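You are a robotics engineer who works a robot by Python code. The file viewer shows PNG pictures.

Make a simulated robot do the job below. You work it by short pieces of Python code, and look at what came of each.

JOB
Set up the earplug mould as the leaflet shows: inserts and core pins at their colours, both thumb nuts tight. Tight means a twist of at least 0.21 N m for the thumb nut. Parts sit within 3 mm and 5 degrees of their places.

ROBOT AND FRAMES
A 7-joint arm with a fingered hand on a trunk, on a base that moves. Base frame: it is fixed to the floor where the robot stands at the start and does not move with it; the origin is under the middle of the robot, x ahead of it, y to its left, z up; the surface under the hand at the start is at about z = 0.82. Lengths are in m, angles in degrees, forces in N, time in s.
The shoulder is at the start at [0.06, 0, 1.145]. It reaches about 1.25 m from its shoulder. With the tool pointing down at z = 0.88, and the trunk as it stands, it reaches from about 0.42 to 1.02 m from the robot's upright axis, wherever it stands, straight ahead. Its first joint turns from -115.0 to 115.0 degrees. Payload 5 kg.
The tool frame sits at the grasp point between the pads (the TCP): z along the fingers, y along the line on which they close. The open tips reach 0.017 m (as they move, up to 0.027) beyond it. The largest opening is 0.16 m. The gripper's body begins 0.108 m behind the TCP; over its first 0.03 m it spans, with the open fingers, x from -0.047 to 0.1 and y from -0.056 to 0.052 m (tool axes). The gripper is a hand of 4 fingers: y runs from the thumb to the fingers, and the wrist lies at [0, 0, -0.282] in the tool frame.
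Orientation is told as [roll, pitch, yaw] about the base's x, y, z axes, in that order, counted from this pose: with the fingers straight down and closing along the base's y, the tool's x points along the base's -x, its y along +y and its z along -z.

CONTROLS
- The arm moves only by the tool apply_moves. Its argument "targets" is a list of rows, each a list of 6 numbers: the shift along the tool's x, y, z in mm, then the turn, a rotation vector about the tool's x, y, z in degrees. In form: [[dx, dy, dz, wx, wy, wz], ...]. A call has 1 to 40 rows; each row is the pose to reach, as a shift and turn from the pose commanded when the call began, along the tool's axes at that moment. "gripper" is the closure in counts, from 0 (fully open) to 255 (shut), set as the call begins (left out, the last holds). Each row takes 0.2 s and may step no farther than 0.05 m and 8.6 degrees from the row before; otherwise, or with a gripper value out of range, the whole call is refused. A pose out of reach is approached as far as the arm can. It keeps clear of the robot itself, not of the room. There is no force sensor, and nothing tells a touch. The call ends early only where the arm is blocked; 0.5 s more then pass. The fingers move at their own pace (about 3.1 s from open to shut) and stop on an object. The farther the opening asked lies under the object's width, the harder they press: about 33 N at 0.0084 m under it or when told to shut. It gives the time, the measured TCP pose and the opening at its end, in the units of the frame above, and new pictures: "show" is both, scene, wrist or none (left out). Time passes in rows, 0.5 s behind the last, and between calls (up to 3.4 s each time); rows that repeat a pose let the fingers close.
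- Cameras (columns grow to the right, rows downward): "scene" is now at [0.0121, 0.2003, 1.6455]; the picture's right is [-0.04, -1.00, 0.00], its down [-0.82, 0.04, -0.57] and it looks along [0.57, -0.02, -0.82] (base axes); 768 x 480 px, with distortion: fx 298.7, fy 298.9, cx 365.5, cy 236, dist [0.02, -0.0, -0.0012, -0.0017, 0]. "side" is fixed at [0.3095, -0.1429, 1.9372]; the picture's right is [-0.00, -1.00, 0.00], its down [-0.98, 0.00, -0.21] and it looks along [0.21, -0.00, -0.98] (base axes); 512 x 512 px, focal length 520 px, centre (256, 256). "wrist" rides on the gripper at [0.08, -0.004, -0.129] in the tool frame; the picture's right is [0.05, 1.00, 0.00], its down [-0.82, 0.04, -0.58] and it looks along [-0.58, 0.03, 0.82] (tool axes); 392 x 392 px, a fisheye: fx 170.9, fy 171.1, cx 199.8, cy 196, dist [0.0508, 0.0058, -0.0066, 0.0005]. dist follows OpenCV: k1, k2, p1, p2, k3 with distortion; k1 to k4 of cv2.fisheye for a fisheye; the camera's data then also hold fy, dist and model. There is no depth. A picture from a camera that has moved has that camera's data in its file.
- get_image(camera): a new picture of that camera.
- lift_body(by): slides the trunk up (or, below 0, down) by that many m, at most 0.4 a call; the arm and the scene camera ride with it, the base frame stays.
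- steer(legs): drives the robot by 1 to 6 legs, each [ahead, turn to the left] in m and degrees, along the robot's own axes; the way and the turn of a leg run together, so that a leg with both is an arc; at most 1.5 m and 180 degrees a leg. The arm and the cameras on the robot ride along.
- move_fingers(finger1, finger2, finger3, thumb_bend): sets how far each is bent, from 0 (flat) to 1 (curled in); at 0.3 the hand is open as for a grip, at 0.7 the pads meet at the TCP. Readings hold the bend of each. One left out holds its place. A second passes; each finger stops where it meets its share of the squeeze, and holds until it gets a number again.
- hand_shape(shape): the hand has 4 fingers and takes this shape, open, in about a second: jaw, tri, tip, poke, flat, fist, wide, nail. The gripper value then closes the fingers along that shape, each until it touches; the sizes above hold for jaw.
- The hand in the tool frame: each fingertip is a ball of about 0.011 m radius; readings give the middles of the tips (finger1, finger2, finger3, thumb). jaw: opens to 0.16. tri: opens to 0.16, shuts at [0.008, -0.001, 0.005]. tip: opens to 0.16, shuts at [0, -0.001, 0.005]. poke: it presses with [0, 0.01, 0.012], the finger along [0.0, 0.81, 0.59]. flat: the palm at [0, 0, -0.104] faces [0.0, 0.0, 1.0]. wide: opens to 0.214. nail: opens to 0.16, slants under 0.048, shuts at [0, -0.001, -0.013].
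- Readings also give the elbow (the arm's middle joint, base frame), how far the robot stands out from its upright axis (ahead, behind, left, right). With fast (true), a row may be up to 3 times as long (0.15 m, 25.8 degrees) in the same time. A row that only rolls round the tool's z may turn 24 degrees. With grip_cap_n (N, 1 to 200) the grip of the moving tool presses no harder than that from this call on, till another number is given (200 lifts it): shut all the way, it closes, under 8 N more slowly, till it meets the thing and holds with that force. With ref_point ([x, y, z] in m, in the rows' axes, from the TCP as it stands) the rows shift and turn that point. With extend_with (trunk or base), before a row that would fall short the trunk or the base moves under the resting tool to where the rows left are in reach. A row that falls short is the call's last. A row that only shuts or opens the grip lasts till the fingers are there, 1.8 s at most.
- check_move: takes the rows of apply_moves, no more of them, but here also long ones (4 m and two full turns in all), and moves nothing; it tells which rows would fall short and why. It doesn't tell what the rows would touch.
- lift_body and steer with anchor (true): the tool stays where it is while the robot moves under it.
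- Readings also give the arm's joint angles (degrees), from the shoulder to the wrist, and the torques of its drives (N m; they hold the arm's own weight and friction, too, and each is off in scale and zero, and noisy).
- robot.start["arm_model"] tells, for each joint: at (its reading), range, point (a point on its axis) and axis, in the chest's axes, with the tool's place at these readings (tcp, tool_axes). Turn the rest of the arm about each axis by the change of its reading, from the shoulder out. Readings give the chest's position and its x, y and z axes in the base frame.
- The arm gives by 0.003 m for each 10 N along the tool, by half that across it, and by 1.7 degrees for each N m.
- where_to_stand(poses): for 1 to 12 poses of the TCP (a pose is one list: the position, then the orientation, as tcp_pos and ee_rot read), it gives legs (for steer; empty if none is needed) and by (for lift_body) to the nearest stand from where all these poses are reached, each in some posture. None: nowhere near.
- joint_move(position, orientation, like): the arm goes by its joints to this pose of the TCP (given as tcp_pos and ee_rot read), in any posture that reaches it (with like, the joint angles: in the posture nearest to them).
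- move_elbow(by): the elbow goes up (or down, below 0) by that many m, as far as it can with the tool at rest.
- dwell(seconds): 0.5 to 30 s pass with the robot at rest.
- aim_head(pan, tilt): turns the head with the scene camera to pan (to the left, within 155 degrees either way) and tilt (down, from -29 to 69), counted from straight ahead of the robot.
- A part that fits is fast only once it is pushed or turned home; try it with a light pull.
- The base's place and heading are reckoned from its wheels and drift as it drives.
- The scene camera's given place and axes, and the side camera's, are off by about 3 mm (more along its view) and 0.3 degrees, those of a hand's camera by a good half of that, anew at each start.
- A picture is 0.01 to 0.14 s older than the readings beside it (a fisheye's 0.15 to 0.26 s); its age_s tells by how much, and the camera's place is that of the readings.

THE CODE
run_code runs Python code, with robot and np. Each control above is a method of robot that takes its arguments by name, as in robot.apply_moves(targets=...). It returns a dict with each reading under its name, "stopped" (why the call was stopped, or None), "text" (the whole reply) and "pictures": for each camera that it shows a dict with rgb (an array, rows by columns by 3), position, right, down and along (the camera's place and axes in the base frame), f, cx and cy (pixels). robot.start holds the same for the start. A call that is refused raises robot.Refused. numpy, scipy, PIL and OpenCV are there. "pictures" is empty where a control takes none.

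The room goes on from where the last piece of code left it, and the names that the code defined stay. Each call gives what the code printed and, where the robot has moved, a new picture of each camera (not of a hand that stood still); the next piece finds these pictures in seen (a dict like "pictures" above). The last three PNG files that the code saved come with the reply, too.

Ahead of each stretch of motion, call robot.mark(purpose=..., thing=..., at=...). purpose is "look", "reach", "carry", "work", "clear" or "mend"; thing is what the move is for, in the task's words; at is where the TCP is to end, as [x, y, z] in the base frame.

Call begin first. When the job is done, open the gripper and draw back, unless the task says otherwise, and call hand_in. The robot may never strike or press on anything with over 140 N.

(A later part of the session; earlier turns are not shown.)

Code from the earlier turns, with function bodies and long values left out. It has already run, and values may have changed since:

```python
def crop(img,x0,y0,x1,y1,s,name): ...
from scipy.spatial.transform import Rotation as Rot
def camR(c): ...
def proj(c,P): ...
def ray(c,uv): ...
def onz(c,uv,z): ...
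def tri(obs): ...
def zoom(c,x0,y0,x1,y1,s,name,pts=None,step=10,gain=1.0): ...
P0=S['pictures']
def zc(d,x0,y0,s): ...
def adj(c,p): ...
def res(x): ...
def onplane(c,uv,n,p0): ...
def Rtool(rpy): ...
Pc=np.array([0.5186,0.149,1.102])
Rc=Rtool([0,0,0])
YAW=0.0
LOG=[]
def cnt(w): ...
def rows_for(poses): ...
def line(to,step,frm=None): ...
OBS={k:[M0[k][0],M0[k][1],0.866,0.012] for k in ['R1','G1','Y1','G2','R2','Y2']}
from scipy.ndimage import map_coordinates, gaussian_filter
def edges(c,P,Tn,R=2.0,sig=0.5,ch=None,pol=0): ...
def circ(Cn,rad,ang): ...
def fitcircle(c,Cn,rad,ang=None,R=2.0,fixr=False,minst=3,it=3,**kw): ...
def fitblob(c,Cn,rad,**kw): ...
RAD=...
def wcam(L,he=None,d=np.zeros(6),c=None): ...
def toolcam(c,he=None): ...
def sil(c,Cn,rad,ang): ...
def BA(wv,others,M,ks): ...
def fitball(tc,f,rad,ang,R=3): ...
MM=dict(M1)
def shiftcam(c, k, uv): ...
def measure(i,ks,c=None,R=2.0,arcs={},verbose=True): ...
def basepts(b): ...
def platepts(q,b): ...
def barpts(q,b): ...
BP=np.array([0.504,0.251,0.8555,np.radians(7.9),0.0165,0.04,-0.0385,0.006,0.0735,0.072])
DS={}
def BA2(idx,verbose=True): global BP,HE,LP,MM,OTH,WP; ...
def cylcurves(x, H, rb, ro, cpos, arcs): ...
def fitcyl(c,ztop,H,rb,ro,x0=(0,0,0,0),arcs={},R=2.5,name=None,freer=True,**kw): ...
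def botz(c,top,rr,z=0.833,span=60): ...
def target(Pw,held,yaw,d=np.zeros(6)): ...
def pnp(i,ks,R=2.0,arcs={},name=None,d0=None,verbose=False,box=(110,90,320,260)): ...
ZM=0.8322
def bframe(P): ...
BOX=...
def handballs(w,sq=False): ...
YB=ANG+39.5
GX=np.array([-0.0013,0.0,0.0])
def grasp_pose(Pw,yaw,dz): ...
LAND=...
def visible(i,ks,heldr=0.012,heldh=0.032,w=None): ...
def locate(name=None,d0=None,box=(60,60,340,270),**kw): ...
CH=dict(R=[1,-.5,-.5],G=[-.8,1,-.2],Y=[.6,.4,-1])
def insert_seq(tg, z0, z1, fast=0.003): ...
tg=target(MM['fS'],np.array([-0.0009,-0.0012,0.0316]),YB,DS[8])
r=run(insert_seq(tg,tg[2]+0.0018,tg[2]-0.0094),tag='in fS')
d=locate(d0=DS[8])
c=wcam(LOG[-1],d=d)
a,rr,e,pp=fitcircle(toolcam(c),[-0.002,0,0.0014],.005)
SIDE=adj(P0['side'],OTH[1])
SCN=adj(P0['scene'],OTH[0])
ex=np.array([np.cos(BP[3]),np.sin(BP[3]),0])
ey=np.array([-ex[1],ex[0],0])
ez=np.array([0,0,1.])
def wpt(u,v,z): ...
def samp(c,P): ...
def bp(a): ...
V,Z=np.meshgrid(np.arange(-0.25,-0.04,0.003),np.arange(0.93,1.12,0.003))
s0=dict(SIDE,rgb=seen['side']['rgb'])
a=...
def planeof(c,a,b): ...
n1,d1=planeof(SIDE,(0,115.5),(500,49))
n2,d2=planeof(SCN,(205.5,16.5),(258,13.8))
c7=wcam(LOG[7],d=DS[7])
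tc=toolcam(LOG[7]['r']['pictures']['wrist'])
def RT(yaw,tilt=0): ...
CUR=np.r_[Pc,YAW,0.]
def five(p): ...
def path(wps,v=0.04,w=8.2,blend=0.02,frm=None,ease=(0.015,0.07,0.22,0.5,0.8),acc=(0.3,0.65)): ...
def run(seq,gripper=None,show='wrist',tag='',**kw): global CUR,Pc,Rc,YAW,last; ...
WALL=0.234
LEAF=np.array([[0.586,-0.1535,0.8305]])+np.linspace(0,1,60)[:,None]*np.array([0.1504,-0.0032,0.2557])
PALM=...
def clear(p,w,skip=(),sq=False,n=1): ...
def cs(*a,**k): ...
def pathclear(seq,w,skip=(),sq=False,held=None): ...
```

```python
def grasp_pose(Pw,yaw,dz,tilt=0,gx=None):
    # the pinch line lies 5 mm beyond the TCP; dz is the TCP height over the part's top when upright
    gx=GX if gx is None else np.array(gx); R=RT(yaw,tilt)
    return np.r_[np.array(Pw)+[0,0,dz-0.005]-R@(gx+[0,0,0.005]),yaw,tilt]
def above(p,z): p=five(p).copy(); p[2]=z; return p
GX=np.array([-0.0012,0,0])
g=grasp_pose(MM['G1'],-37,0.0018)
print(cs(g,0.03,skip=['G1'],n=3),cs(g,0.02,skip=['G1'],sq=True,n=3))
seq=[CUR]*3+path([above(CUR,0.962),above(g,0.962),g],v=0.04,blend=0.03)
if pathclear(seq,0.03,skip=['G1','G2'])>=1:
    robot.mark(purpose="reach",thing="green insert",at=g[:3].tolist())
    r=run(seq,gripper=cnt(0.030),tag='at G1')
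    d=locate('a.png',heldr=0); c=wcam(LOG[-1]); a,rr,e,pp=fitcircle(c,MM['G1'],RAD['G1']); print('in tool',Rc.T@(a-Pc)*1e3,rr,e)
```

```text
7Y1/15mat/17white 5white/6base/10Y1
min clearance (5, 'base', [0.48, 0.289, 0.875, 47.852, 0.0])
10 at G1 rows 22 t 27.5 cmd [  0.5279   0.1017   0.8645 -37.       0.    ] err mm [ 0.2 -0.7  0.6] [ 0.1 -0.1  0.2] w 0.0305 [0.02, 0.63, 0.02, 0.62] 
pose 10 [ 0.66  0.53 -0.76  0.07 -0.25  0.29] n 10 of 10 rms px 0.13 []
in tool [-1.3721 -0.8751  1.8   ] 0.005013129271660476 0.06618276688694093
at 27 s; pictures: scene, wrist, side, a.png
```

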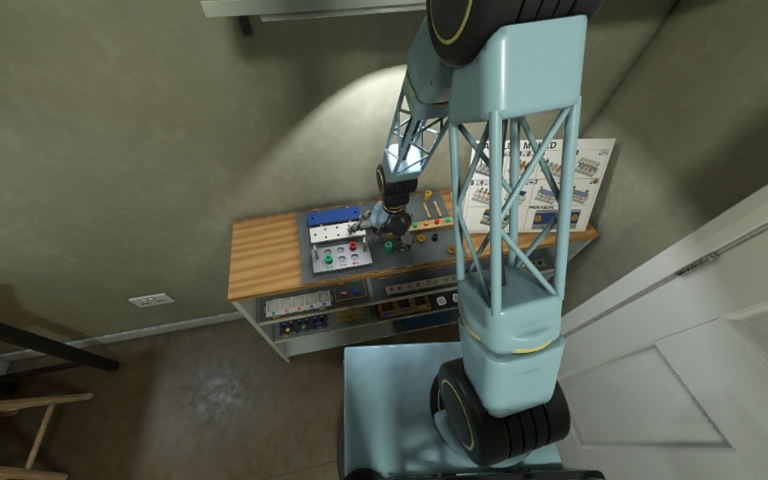

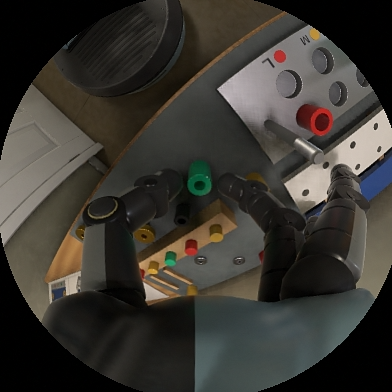

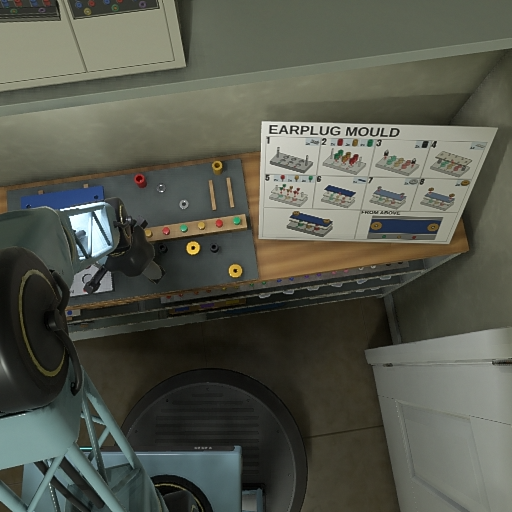

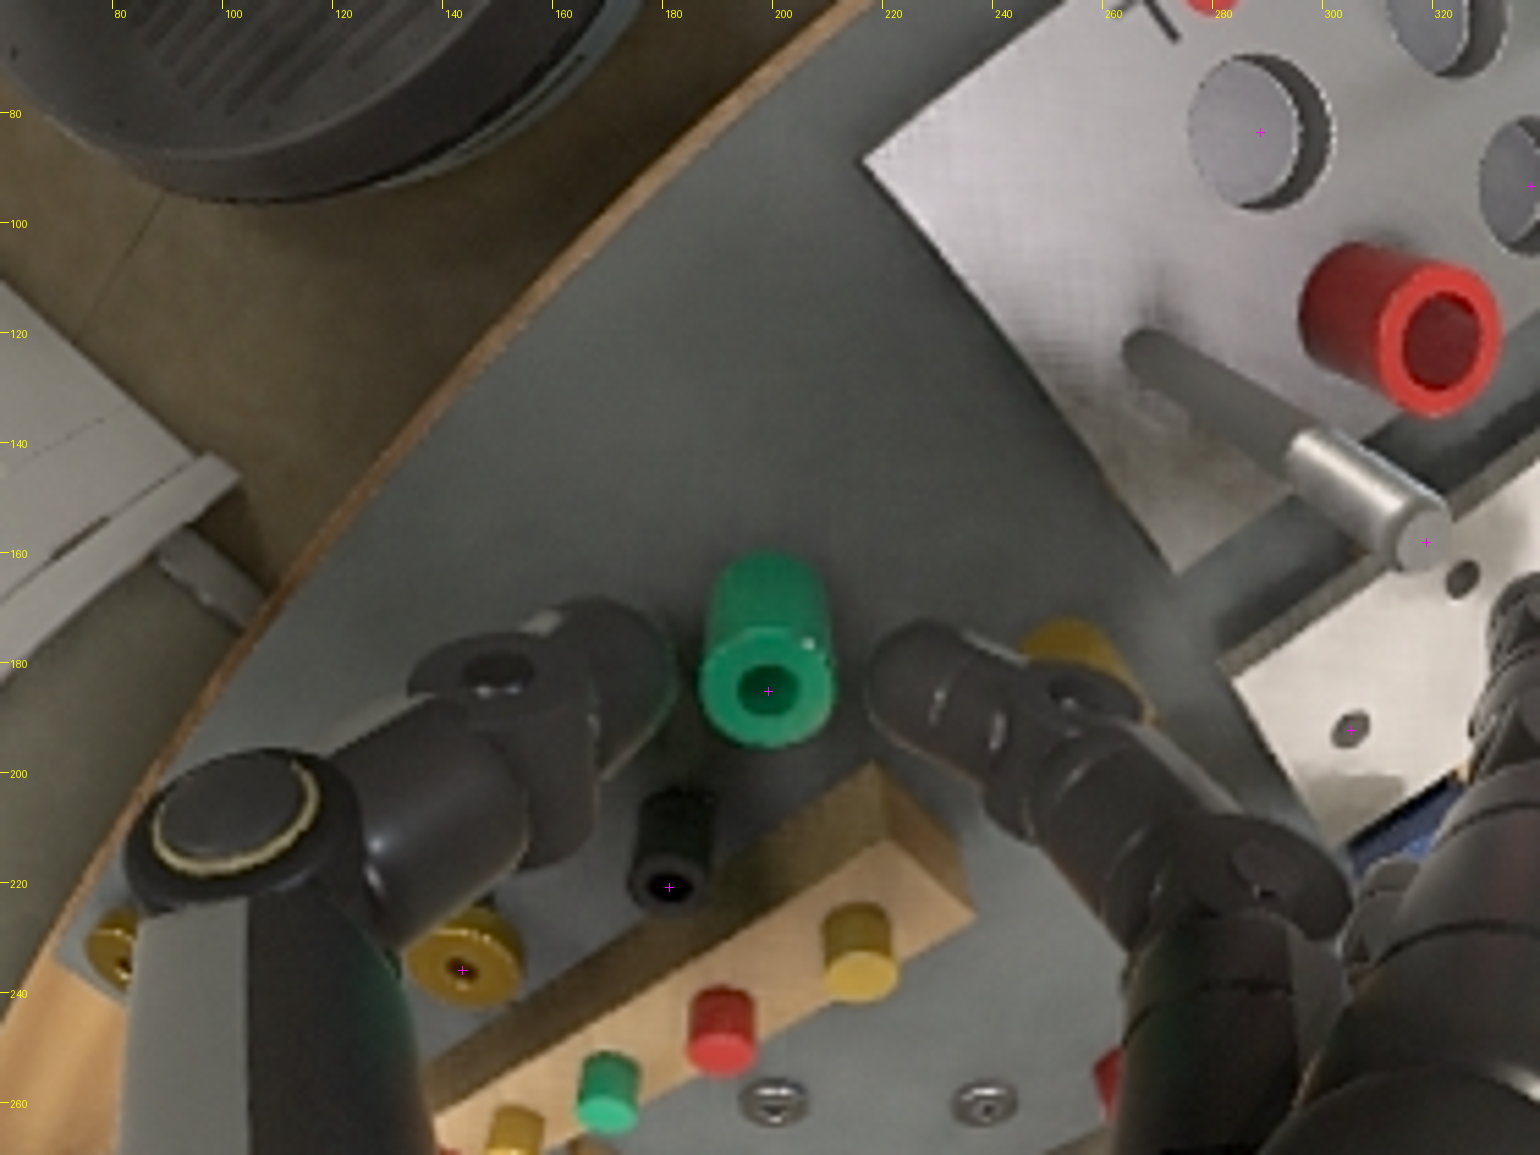

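```python
r=robot.move_fingers(finger2=0.70,thumb_bend=0.70); print(r['time_s'],r['grip_width'],r['bend'],r['fingertips'])
c=robot.get_image(camera='wrist')['pictures']['wrist']
top,bt=fitcyl(c,0.0018,0.030,.005,.0108,x0=(-.0015,0,0,0),name='b.png',R=1.5,ch=CH['G'],arcs=dict(top=np.r_[np.arange(130,231,10.)]))
BA2([0,1,2,4,5,6,7,8,9,10])
```

```text
28.7 0.1281 [0.02, 0.62, 0.02, 0.69] [[0.0298, 0.1236, -0.0147], [0.0008, 0.0248, 0.0097], [-0.0301, 0.1242, -0.0144], [0.0, -0.0133, 0.0037]]
held top [-1.29  0.02  1.8 ] bot [-0.44  1.09 31.8 ] tilt [1.6 2. ] d [10.5 21.5] res 0.1
HE [-0.9368  0.1427  1.0562 -0.0524  0.0093 -0.2093] [0.4411 0.4567 2.0994 0.0734 0.0728 0.126 ] rms 0.6019717379369868
BP [ 0.503   0.2513  0.8533  0.1482  0.0165  0.04   -0.0388  0.0063  0.0737  0.0724] 8.493295779623532 [0.507  0.5057 2.2299 2.2378 0.0562 0.1011 0.1131 0.0795 0.1811 0.2468]
WP [0.5953 0.2637 0.8515 0.1437] 8.235032583773716 LP [0.6632 0.276  0.8519 0.143 ] 8.193550564868398
0 [-0.1489 -0.1594 -0.629  -0.0533 -0.2101  0.0959]
1 [ 0.017   0.3866 -0.7787 -0.1885 -0.0486 -0.0037]
2 [-0.1875 -0.191  -0.2808 -0.2012  0.0319 -0.0773]
4 [ 0.2573 -0.2966  0.6737 -0.0557 -0.0071  0.0541]
5 [-0.0011  0.2266 -0.4888 -0.0342 -0.069   0.05  ]
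6 [-0.0007  0.3459  0.1725 -0.0414 -0.0211  0.0375]
7 [ 0.0254 -0.2043  0.3397  0.141   0.046  -0.0518]
8 [ 0.017  -0.3035  1.0489  0.0265  0.1452 -0.1609]
9 [-0.0745  0.1954  1.1596  0.0754  0.151  -0.0878]
10 [ 0.1778  0.0898 -0.706   0.0247 -0.2403  0.2917]
at 29 s; pictures: scene, wrist, side, b.png
```

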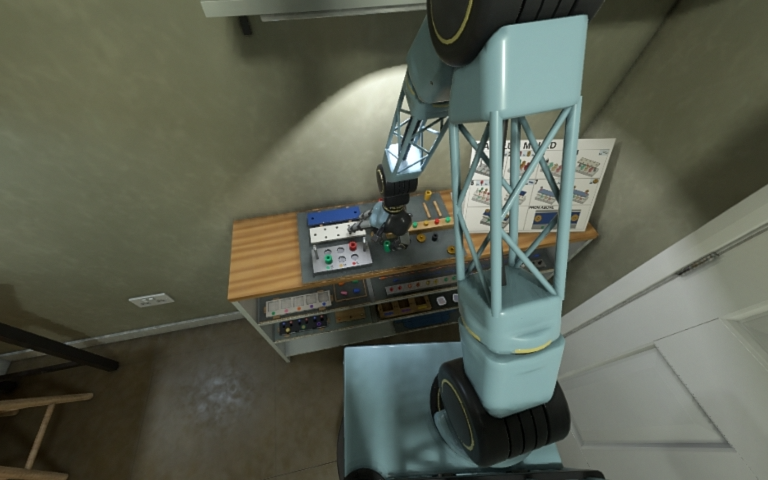

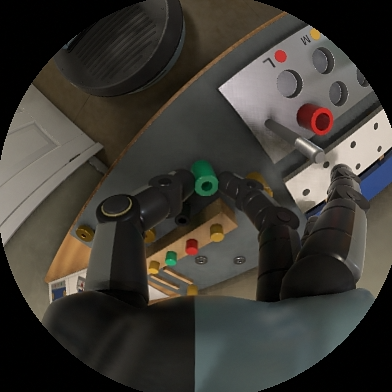

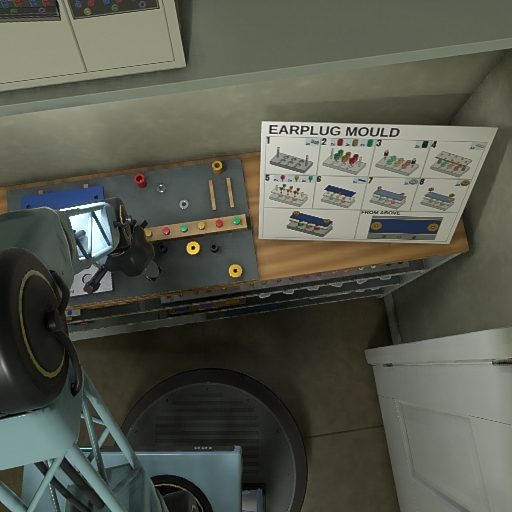

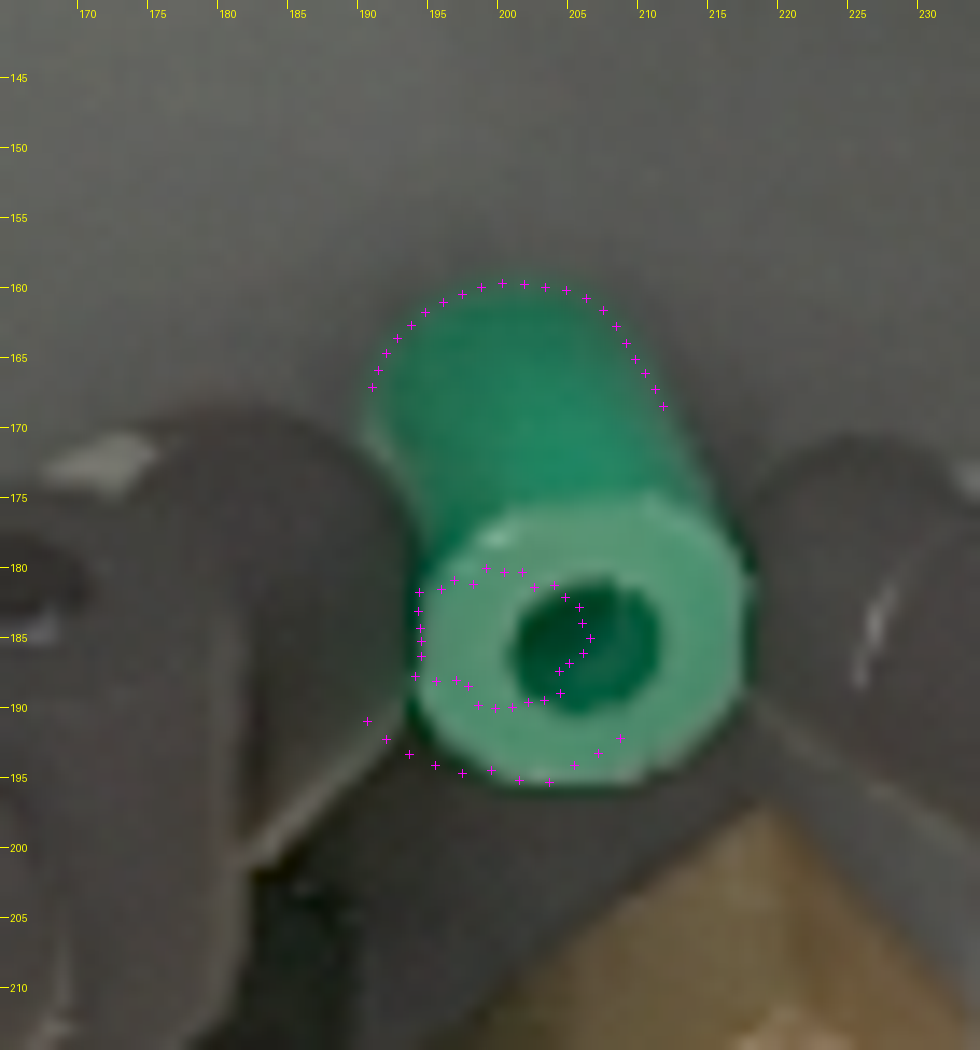

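```python
robot.mark(purpose="mend",thing="green insert",at=CUR[:3].tolist())
r=run([CUR],gripper=255,grip_cap_n=5,tag='regrip G1'); print(r['shape'],r['fingertips'])
c=r['pictures']['wrist']
top,bt=fitcyl(c,0.0018,0.030,.005,.0108,x0=(-.0015,0,0,0),name='b.png',R=1.5,ch=CH['G'],arcs=dict(top=np.r_[np.arange(130,231,10.)]))
```

```text
11 regrip G1 rows 1 t 29.5 cmd [  0.5279   0.1017   0.8645 -37.       0.    ] err mm [ 0.6 -0.1  0.6] [ 0.1 -0.1  0.3] w 0.0087 [0.11, 0.63, 0.11, 0.69] 
tip [[0.0302, 0.1135, -0.0067], [0.0003, 0.0227, 0.0078], [-0.0292, 0.1131, -0.0071], [-0.001, -0.017, 0.0047]]
held top [-0.57 -0.13  1.8 ] bot [-0.42  2.07 31.8 ] tilt [0.3 4.2] d [10.6 21.5] res 0.08
at 29 s; pictures: scene, wrist, side, b.png
```

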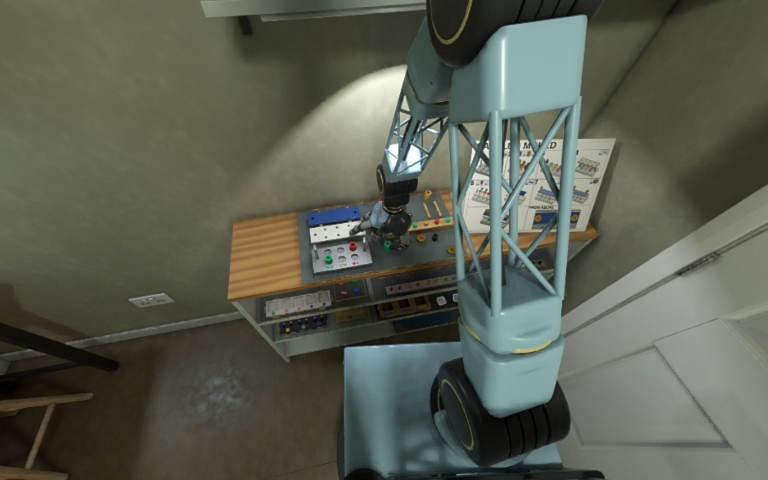

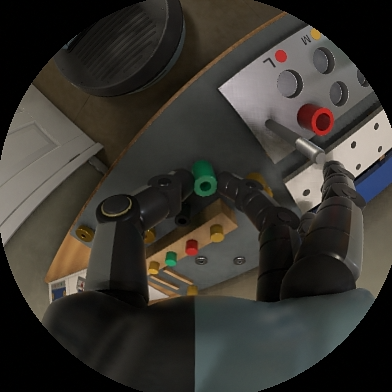

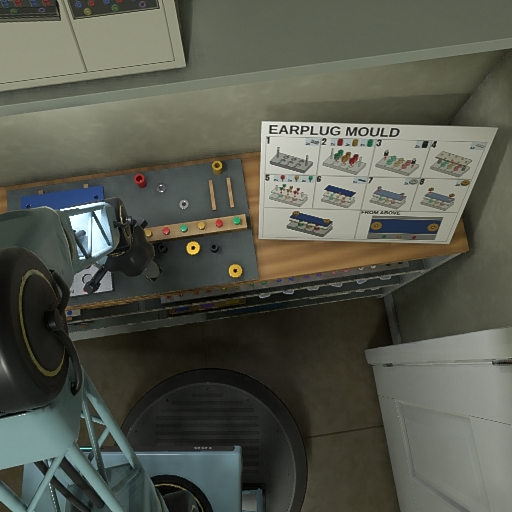

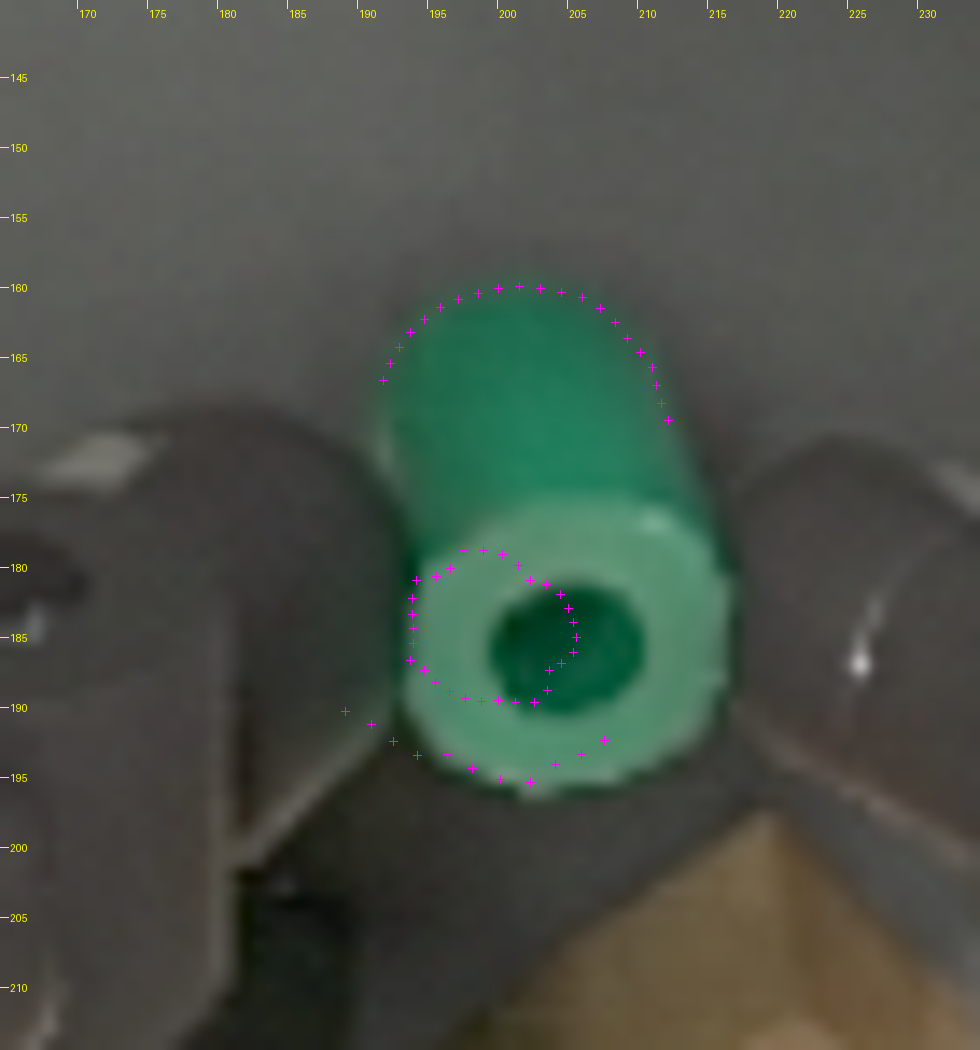

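```python
LAND.discard('G1'); OBS.pop('G1',None)
ANG=np.degrees(BP[3]); YA=ANG-39.5; YB=ANG+39.5
def target(Pw,held,yaw,d=np.zeros(6),tilt=0):
    p=np.array(Pw)-Rot.from_rotvec(d[3:]).as_matrix()@RT(yaw,tilt)@held-np.r_[d[:2],0]; return np.r_[p,yaw,tilt]
tg=target(MM['bS']+[0,0,0.004],np.array([-0.001,0.0005,0.032]),YA+2)
print(cs(above(tg,0.8755),0.02,sq=True,n=3),cs(above(tg,0.8755),0.028,n=3))
seq=[CUR]*3+path([above(CUR,0.975),above(tg,0.975),tg],v=0.04,blend=0.03)
if pathclear(seq,0.02,sq=True,held=(.011,.032))>=1:
    robot.mark(purpose="carry",thing="green insert",at=[float(tg[0]),float(tg[1]),0.876])
    r=run(seq,tag='pre bS'); print(r['fingertips'])
    d=locate('a.png')
    a,rr,e,pp=fitcircle(toolcam(r['pictures']['wrist']),[-0.002,0.001,0.0018],.005,R=4); print('top in tool',a*1e3,rr,e)
    top,bt=fitcyl(wcam(LOG[-1]),0.0018,0.030,.005,.0108,x0=(a[0],a[1],0.001,0),name='b.png',R=1.5,ch=CH['G'],arcs=dict(top=np.r_[np.arange(130,231,10.)]))
```

```text
1G2/5base/12white 2G2/5base/18sLt
min clearance (4, 'white', [0.528, 0.102, 0.864, -37.0, 0.0])
12 pre bS rows 17 t 33.3 cmd [  0.5123   0.2933   0.8893 -29.0067   0.    ] err mm [1.7 0.7 0.3] [ 0.1 -0.  -0.1] w 0.0087 [0.22, 0.63, 0.22, 0.69] 
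[[0.0303, 0.0997, 0.0022], [0.0002, 0.0223, 0.0089], [-0.0292, 0.1004, 0.0021], [-0.001, -0.017, 0.0047]]
pose 12 [ 0.31  0.28  0.47  0.15  0.01 -0.14] n 9 of 9 rms px 0.09 []
top in tool [-1.5081  1.2978  1.8   ] 0.007041101791184663 0.24333605646415613
held top [-2.02  4.77  1.8 ] bot [-0.4   1.46 31.8 ] tilt [ 3.1 -6.3] d [10.2 21.6] res 0.06
at 33 s; pictures: scene, wrist, side, a.png, b.png
```

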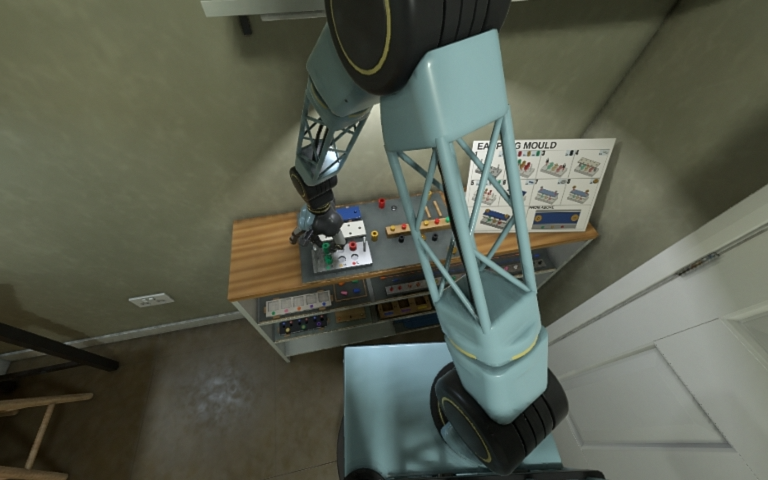

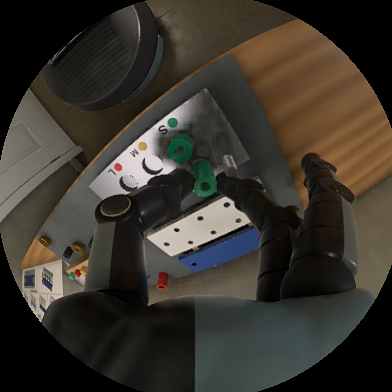

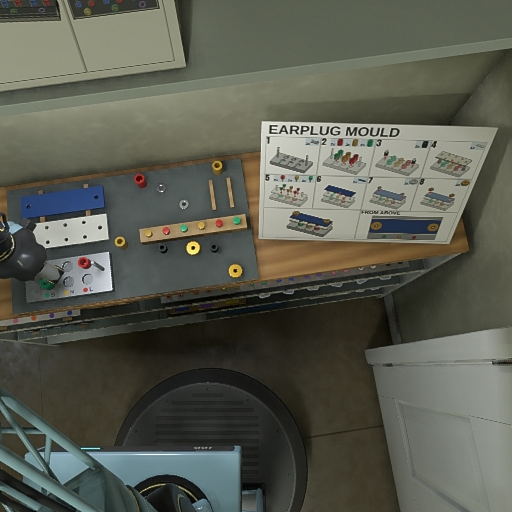

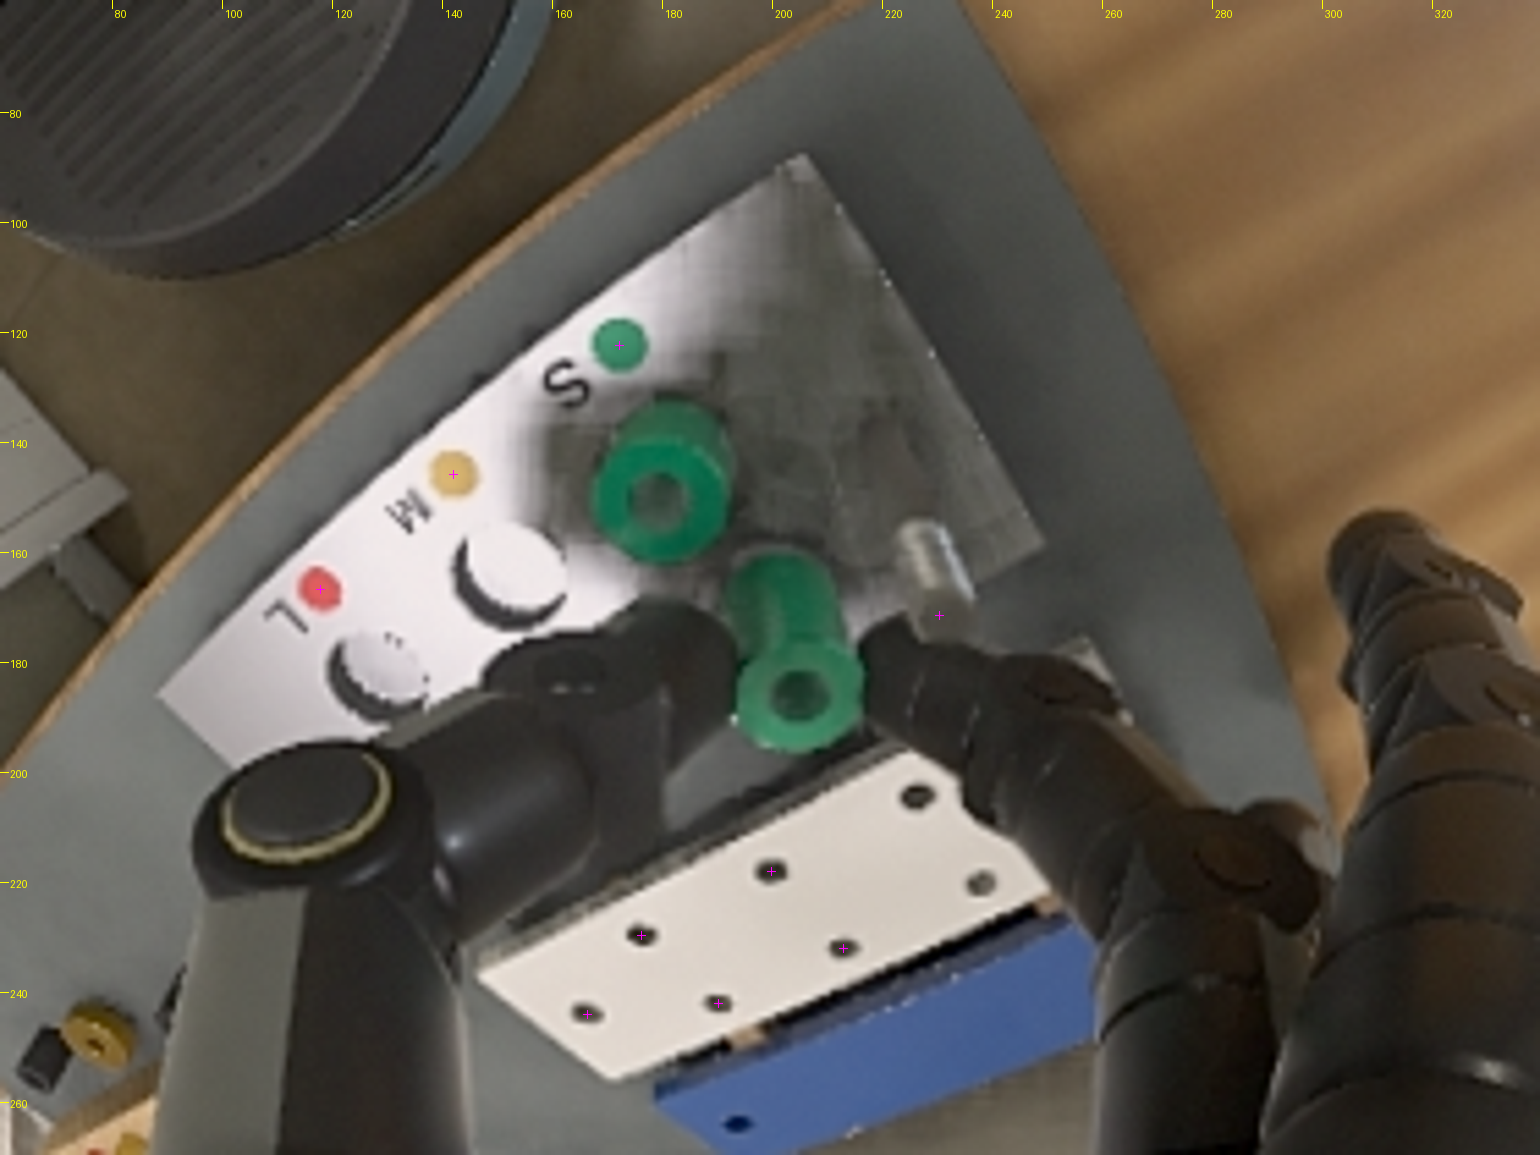

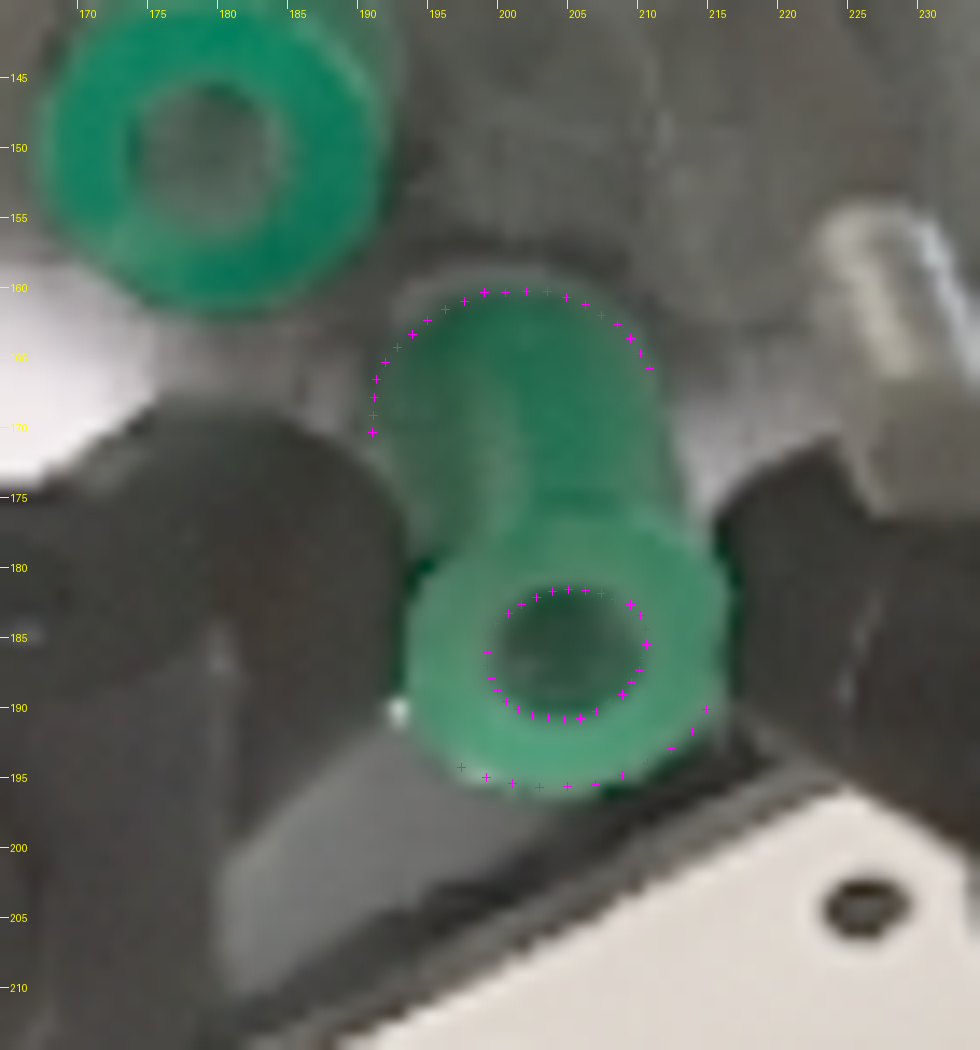

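```python
def RT(yaw,tilt=0,roll=0): return Rtool([0,0,yaw])@Rot.from_euler('y',-tilt,degrees=True).as_matrix()@Rot.from_euler('x',roll,degrees=True).as_matrix()
def five(p): p=np.array(p,float); return np.r_[p,np.zeros(6-len(p))]
CUR=five(CUR)
def path(wps,v=0.04,w=8.2,blend=0.02,frm=None,ease=(0.015,0.07,0.22,0.5,0.8),acc=(0.3,0.65)):
    pts=[CUR if frm is None else five(frm)]+[five(p) for p in wps]; k=v/w
    def dist(a,b): d=(b-a); return max(np.linalg.norm(d[:3]),np.degrees(np.linalg.norm(Rot.from_matrix(RT(*a[3:]).T@RT(*b[3:])).as_rotvec()))*k if abs(d[3])<170 else abs(d[3])*k)
    dense=[pts[0]]
    for i in range(1,len(pts)-1):
        a,b,c=pts[i-1],pts[i],pts[i+1]; bl=blend[i-1] if np.ndim(blend) else blend
        la,lb=np.linalg.norm((b-a)[:3]),np.linalg.norm((c-b)[:3])
        p=b+(a-b)*min(0.5,bl/max(la,1e-6)); q=b+(c-b)*min(0.5,bl/max(lb,1e-6))
        for t in np.linspace(0,1,12): dense.append((1-t)**2*p+2*t*(1-t)*b+t*t*q)
    dense.append(pts[-1]); dense=np.array(dense)
    dense=np.array([a+(b-a)*t for a,b in zip(dense[:-1],dense[1:]) for t in(0,.25,.5,.75)]+[dense[-1]])
    s=np.r_[0,np.cumsum([dist(a,b) for a,b in zip(dense[:-1],dense[1:])])]; L=s[-1]
    if L<1e-6: return [pts[-1]]
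    n=1
    while True:
        st=np.array([min(acc[i] if i<len(acc) else 1,ease[n-1-i] if n-1-i<len(ease) else 1) for i in range(n)])
        if st.sum()*v>=L: break
        n+=1
    ss=np.cumsum(st)/st.sum()*L
    return [np.array([np.interp(x,s,dense[:,j]) for j in range(6)]) for x in ss]
def run(seq,gripper=None,show='wrist',tag='',**kw):
    global Pc,Rc,YAW,CUR,last
    seq=[five(p) for p in seq]; poses=[(p[:3],RT(*p[3:])) for p in seq]
    a=dict(targets=rows_for(poses),**kw)
    if gripper is not None: a['gripper']=int(gripper)
    if show: a['show']=show
    r=robot.apply_moves(**a); last=r
    Pc,Rc=np.array(poses[-1][0]),poses[-1][1]; YAW=seq[-1][3]; CUR=seq[-1].copy()
    LOG.append(dict(tag=tag,P=Pc.copy(),R=Rc.copy(),yaw=YAW,r=r))
    print(len(LOG)-1,tag,'rows',len(seq),'t',r['time_s'],'cmd',CUR,'err mm',np.round(1000*(np.array(r['tcp_pos'])-Pc),1),np.degrees(Rot.from_matrix(Rtool(r['ee_rot'])@Rc.T).as_rotvec()).round(1),'w',r['grip_width'],r['bend'],'STOP '+str(r['stopped']) if r['stopped'] else '')
    return r
EXTRA={}
def clear(p,w,skip=(),sq=False,n=1,B=None):
    p=five(p); B=np.vstack([handballs(w,sq) if B is None else B,PALM]); X=p[:3]+B[:,:3]@RT(*p[3:]).T; out=[]
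    for k,(x,y,zt,rr) in OBS.items():
        if k in skip: continue
        out.append(((np.hypot(np.maximum(np.hypot(X[:,0]-x,X[:,1]-y)-rr,0),np.maximum(X[:,2]-zt,0))-B[:,3]).min(),k))
    U=bframe(X)
    for k,(u0,u1,v0,v1,zt) in BOX.items():
        if k in skip: continue
        out.append(((np.sqrt(np.maximum(0,np.maximum(u0-U[:,0],U[:,0]-u1))**2+np.maximum(0,np.maximum(v0-U[:,1],U[:,1]-v1))**2+np.maximum(X[:,2]-zt,0)**2)-B[:,3]).min(),k))
    out.append(((WALL-U[:,0]-B[:,3]).min(),'wall'))
    if 'mat' not in skip: out.append(((X[:,2]-ZM-B[:,3]).min(),'mat'))
    dl=X[:,None]-LEAF[None]; dl[...,1]=np.maximum(dl[...,1],0); out.append(((np.linalg.norm(dl,axis=2).min(1)-B[:,3]).min(),'leaf'))
    out.sort(); return [(int(round(a*1e3)),k) for a,k in out[:n]]
def target(Pw,held,yaw,d=np.zeros(6),tilt=0,roll=0):
    p=np.array(Pw)-Rot.from_rotvec(d[3:]).as_matrix()@RT(yaw,tilt,roll)@held-np.r_[d[:2],0]; return np.r_[p,yaw,tilt,roll]
def grasp_pose(Pw,yaw,dz,tilt=0,gx=None):
    gx=GX if gx is None else np.array(gx); R=RT(yaw,tilt)
    return np.r_[np.array(Pw)+[0,0,dz-0.005]-R@(gx+[0,0,0.005]),yaw,tilt,0]
foot=np.array([-0.0007,0.0016,0.0318])
tg=target(MM['bS'],foot,-25,DS[12],1.8,-6.3); print(tg,RT(*tg[3:])@(bt-top),cs(above(tg,tg[2]-0.009),0.02,sq=True,n=3),cs(above(tg,tg[2]-0.009),0.03,n=3))
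h=above(tg,tg[2]+0.003)
seq=[CUR+(h-CUR)*t for t in(0.3,0.7,0.95,1)]+insert_seq(tg,tg[2]+0.002,tg[2]-0.009)
r=run(seq,tag='in bS')
LAND.discard('bS'); d=locate(d0=DS[12]); c=wcam(LOG[-1],d=d)
a,rr,e,pp=fitcircle(toolcam(c),top,.005); print('top in tool',a*1e3,rr,e)
zoom(c,155,130,245,215,11,'a.png',gain=1.5,pts=proj(c,circ(MM['bS'],.0116,np.arange(0,360,15.))[0]))
```

```text
[  0.5095   0.289    0.8847 -25.       1.8     -6.3   ] [-0.0006  0.0003 -0.0302] 3base/3G2/14sLt 3base/6G2/15sLt
13 in bS rows 11 t 35.9 cmd [  0.5095   0.289    0.8757 -25.       1.8     -6.3   ] err mm [0.1 0.2 1.2] [ 0.1 -0.  -0.1] w 0.0087 [0.22, 0.63, 0.22, 0.69] 
pose 13 [ 0.64 -0.59 -0.27  0.18 -0.28 -0.04] n 10 of 10 rms px 0.11 []
top in tool [-2.1377  4.7614  1.8   ] 0.004828561667082365 0.12881978611639894
at 36 s; pictures: scene, wrist, side, a.png
```

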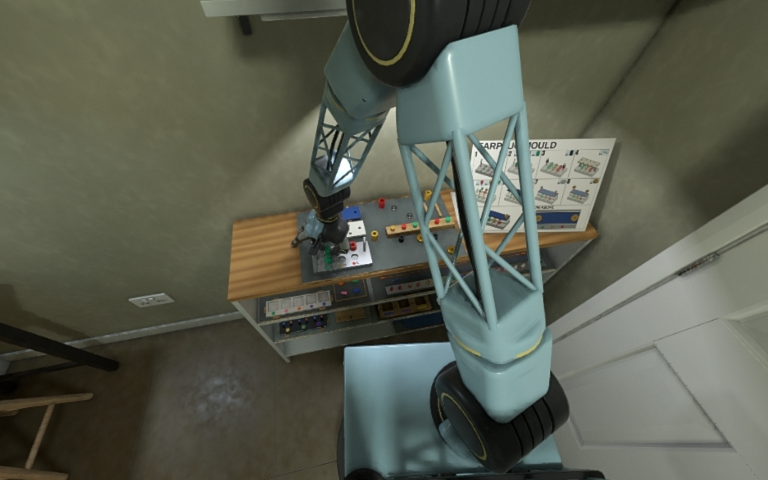

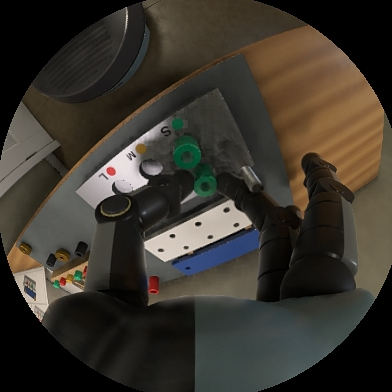

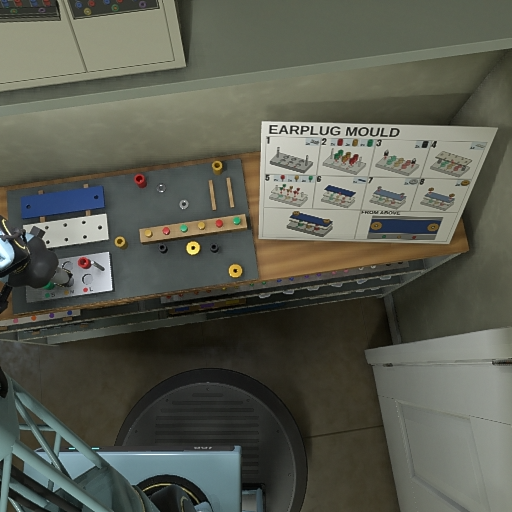

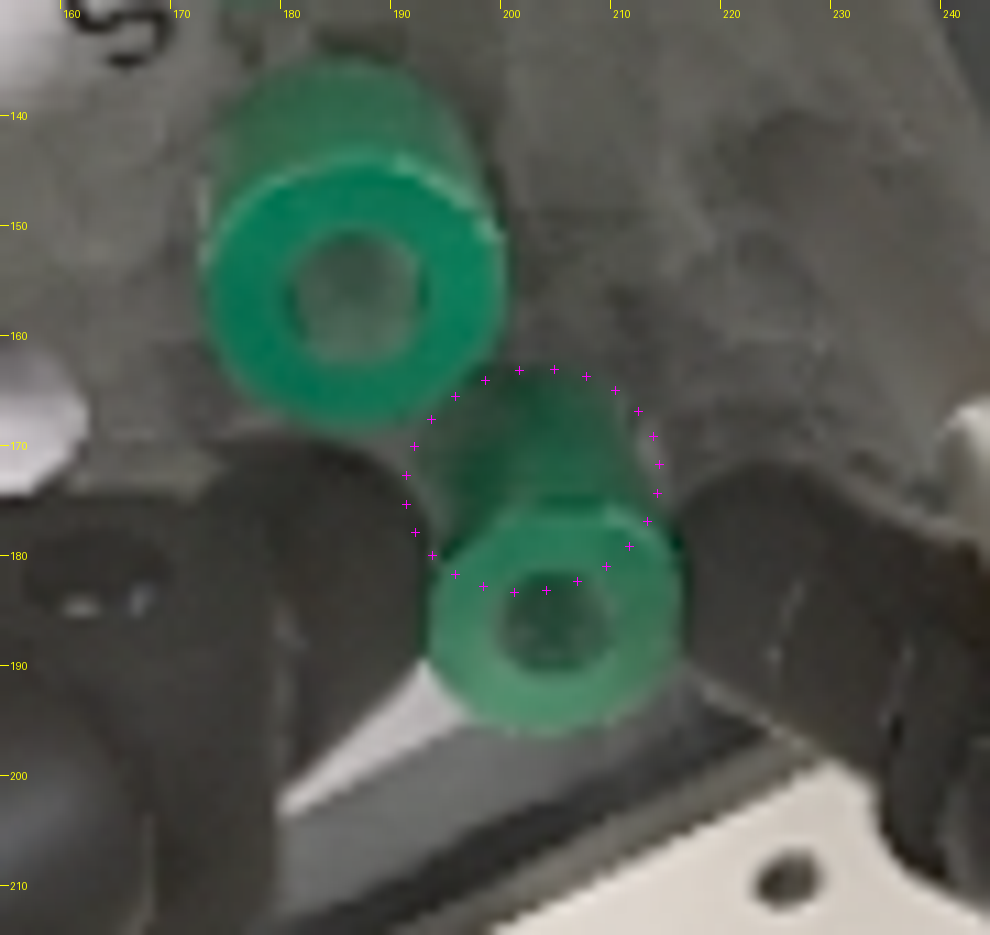

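```python
OBS['G1']=[*(MM['bS']+[0,0,0.021]),0.011]
for sq in(False,True): print('fM',sq,' '.join(f'{y}:'+cs(target(MM['fM']-[0,0,0.009],np.array([-0.0012-0.0266*np.sin(np.radians(14))*-1,0,0.005+0.0266*np.cos(np.radians(14))]),y,tilt=14),0.02 if sq else 0.03,sq=sq,n=2) for y in range(-100,-39,10)))
g=grasp_pose(MM['Y2'],15,0.0014,14); print(g,cs(g,0.036,skip=['Y2'],n=3),cs(g,0.02,skip=['Y2'],sq=True,n=3))
up=above(CUR,0.90); 
w1=above(CUR,0.962); w1[4:]=[2,-3]
w2=above(g,0.945); w2[:3]-=0.012*ex+0.0*ey
seq=[CUR]+path([w1,[0.62,0.12,0.962,-3,9,0],w2,g],v=0.04,blend=[0.03,0.05,0.035])
print(robot.check_move(targets=rows_for([(p[:3],RT(*p[3:])) for p in seq]))['text'])
if pathclear(seq,0.036,skip=['G1','Y2'])>=1:
    robot.mark(purpose="reach",thing="yellow insert",at=g[:3].tolist())
    r=run(seq,gripper=cnt(0.036),tag='at Y2'); print(r['elbow'])
    c=wcam(LOG[-1]); a,rr,e,pp=fitcircle(c,MM['Y2'],RAD['Y2'],R=2.5); print('off',(a-MM['Y2'])*1e3,'in tool',Rc.T@(a-[0,0,0.0064]-Pc)*1e3,rr,e)
    zoom(c,120,90,290,230,7,'a.png',pts=pp,gain=1.5)
```

```text
fM False -100:5base/11R1 -90:5base/16R1 -80:5base/13G1 -70:5base/8G1 -60:3G1/5base -50:0G1/5base -40:-2G1/2sLt
fM True -100:2white/5base -90:2white/5base -80:2white/5base -70:2white/5base -60:2white/5G1 -50:2sLt/3G1 -40:-5sLt/0base
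[ 0.7415 -0.0618  0.864  15.     14.      0.    ] 15mat/19wall/20leaf 10mat/15wall/20leaf
every row is in reach
fingertips at the last pose, as now bent (base frame): [[0.689, 0.027, 0.855], [0.738, -0.039, 0.857], [0.745, 0.042, 0.87], [0.748, -0.078, 0.86]]
min clearance (2, 'base', [0.509, 0.289, 0.876, -25.0, 1.8, -6.3])
14 at Y2 rows 20 t 41.1 cmd [ 0.7415 -0.0618  0.864  15.     14.      0.    ] err mm [1.7 0.1 0.8] [-0.1 -0.  -0.3] w 0.0361 [0.02, 0.61, 0.02, 0.61] 
[0.392, -0.1007, 1.5044]
off [-2.5019 -0.6127  0.    ] in tool [1.9761 0.0557 7.0938] 0.005879851832956183 0.07887735107071076
at 41 s; pictures: scene, wrist, side, a.png
```

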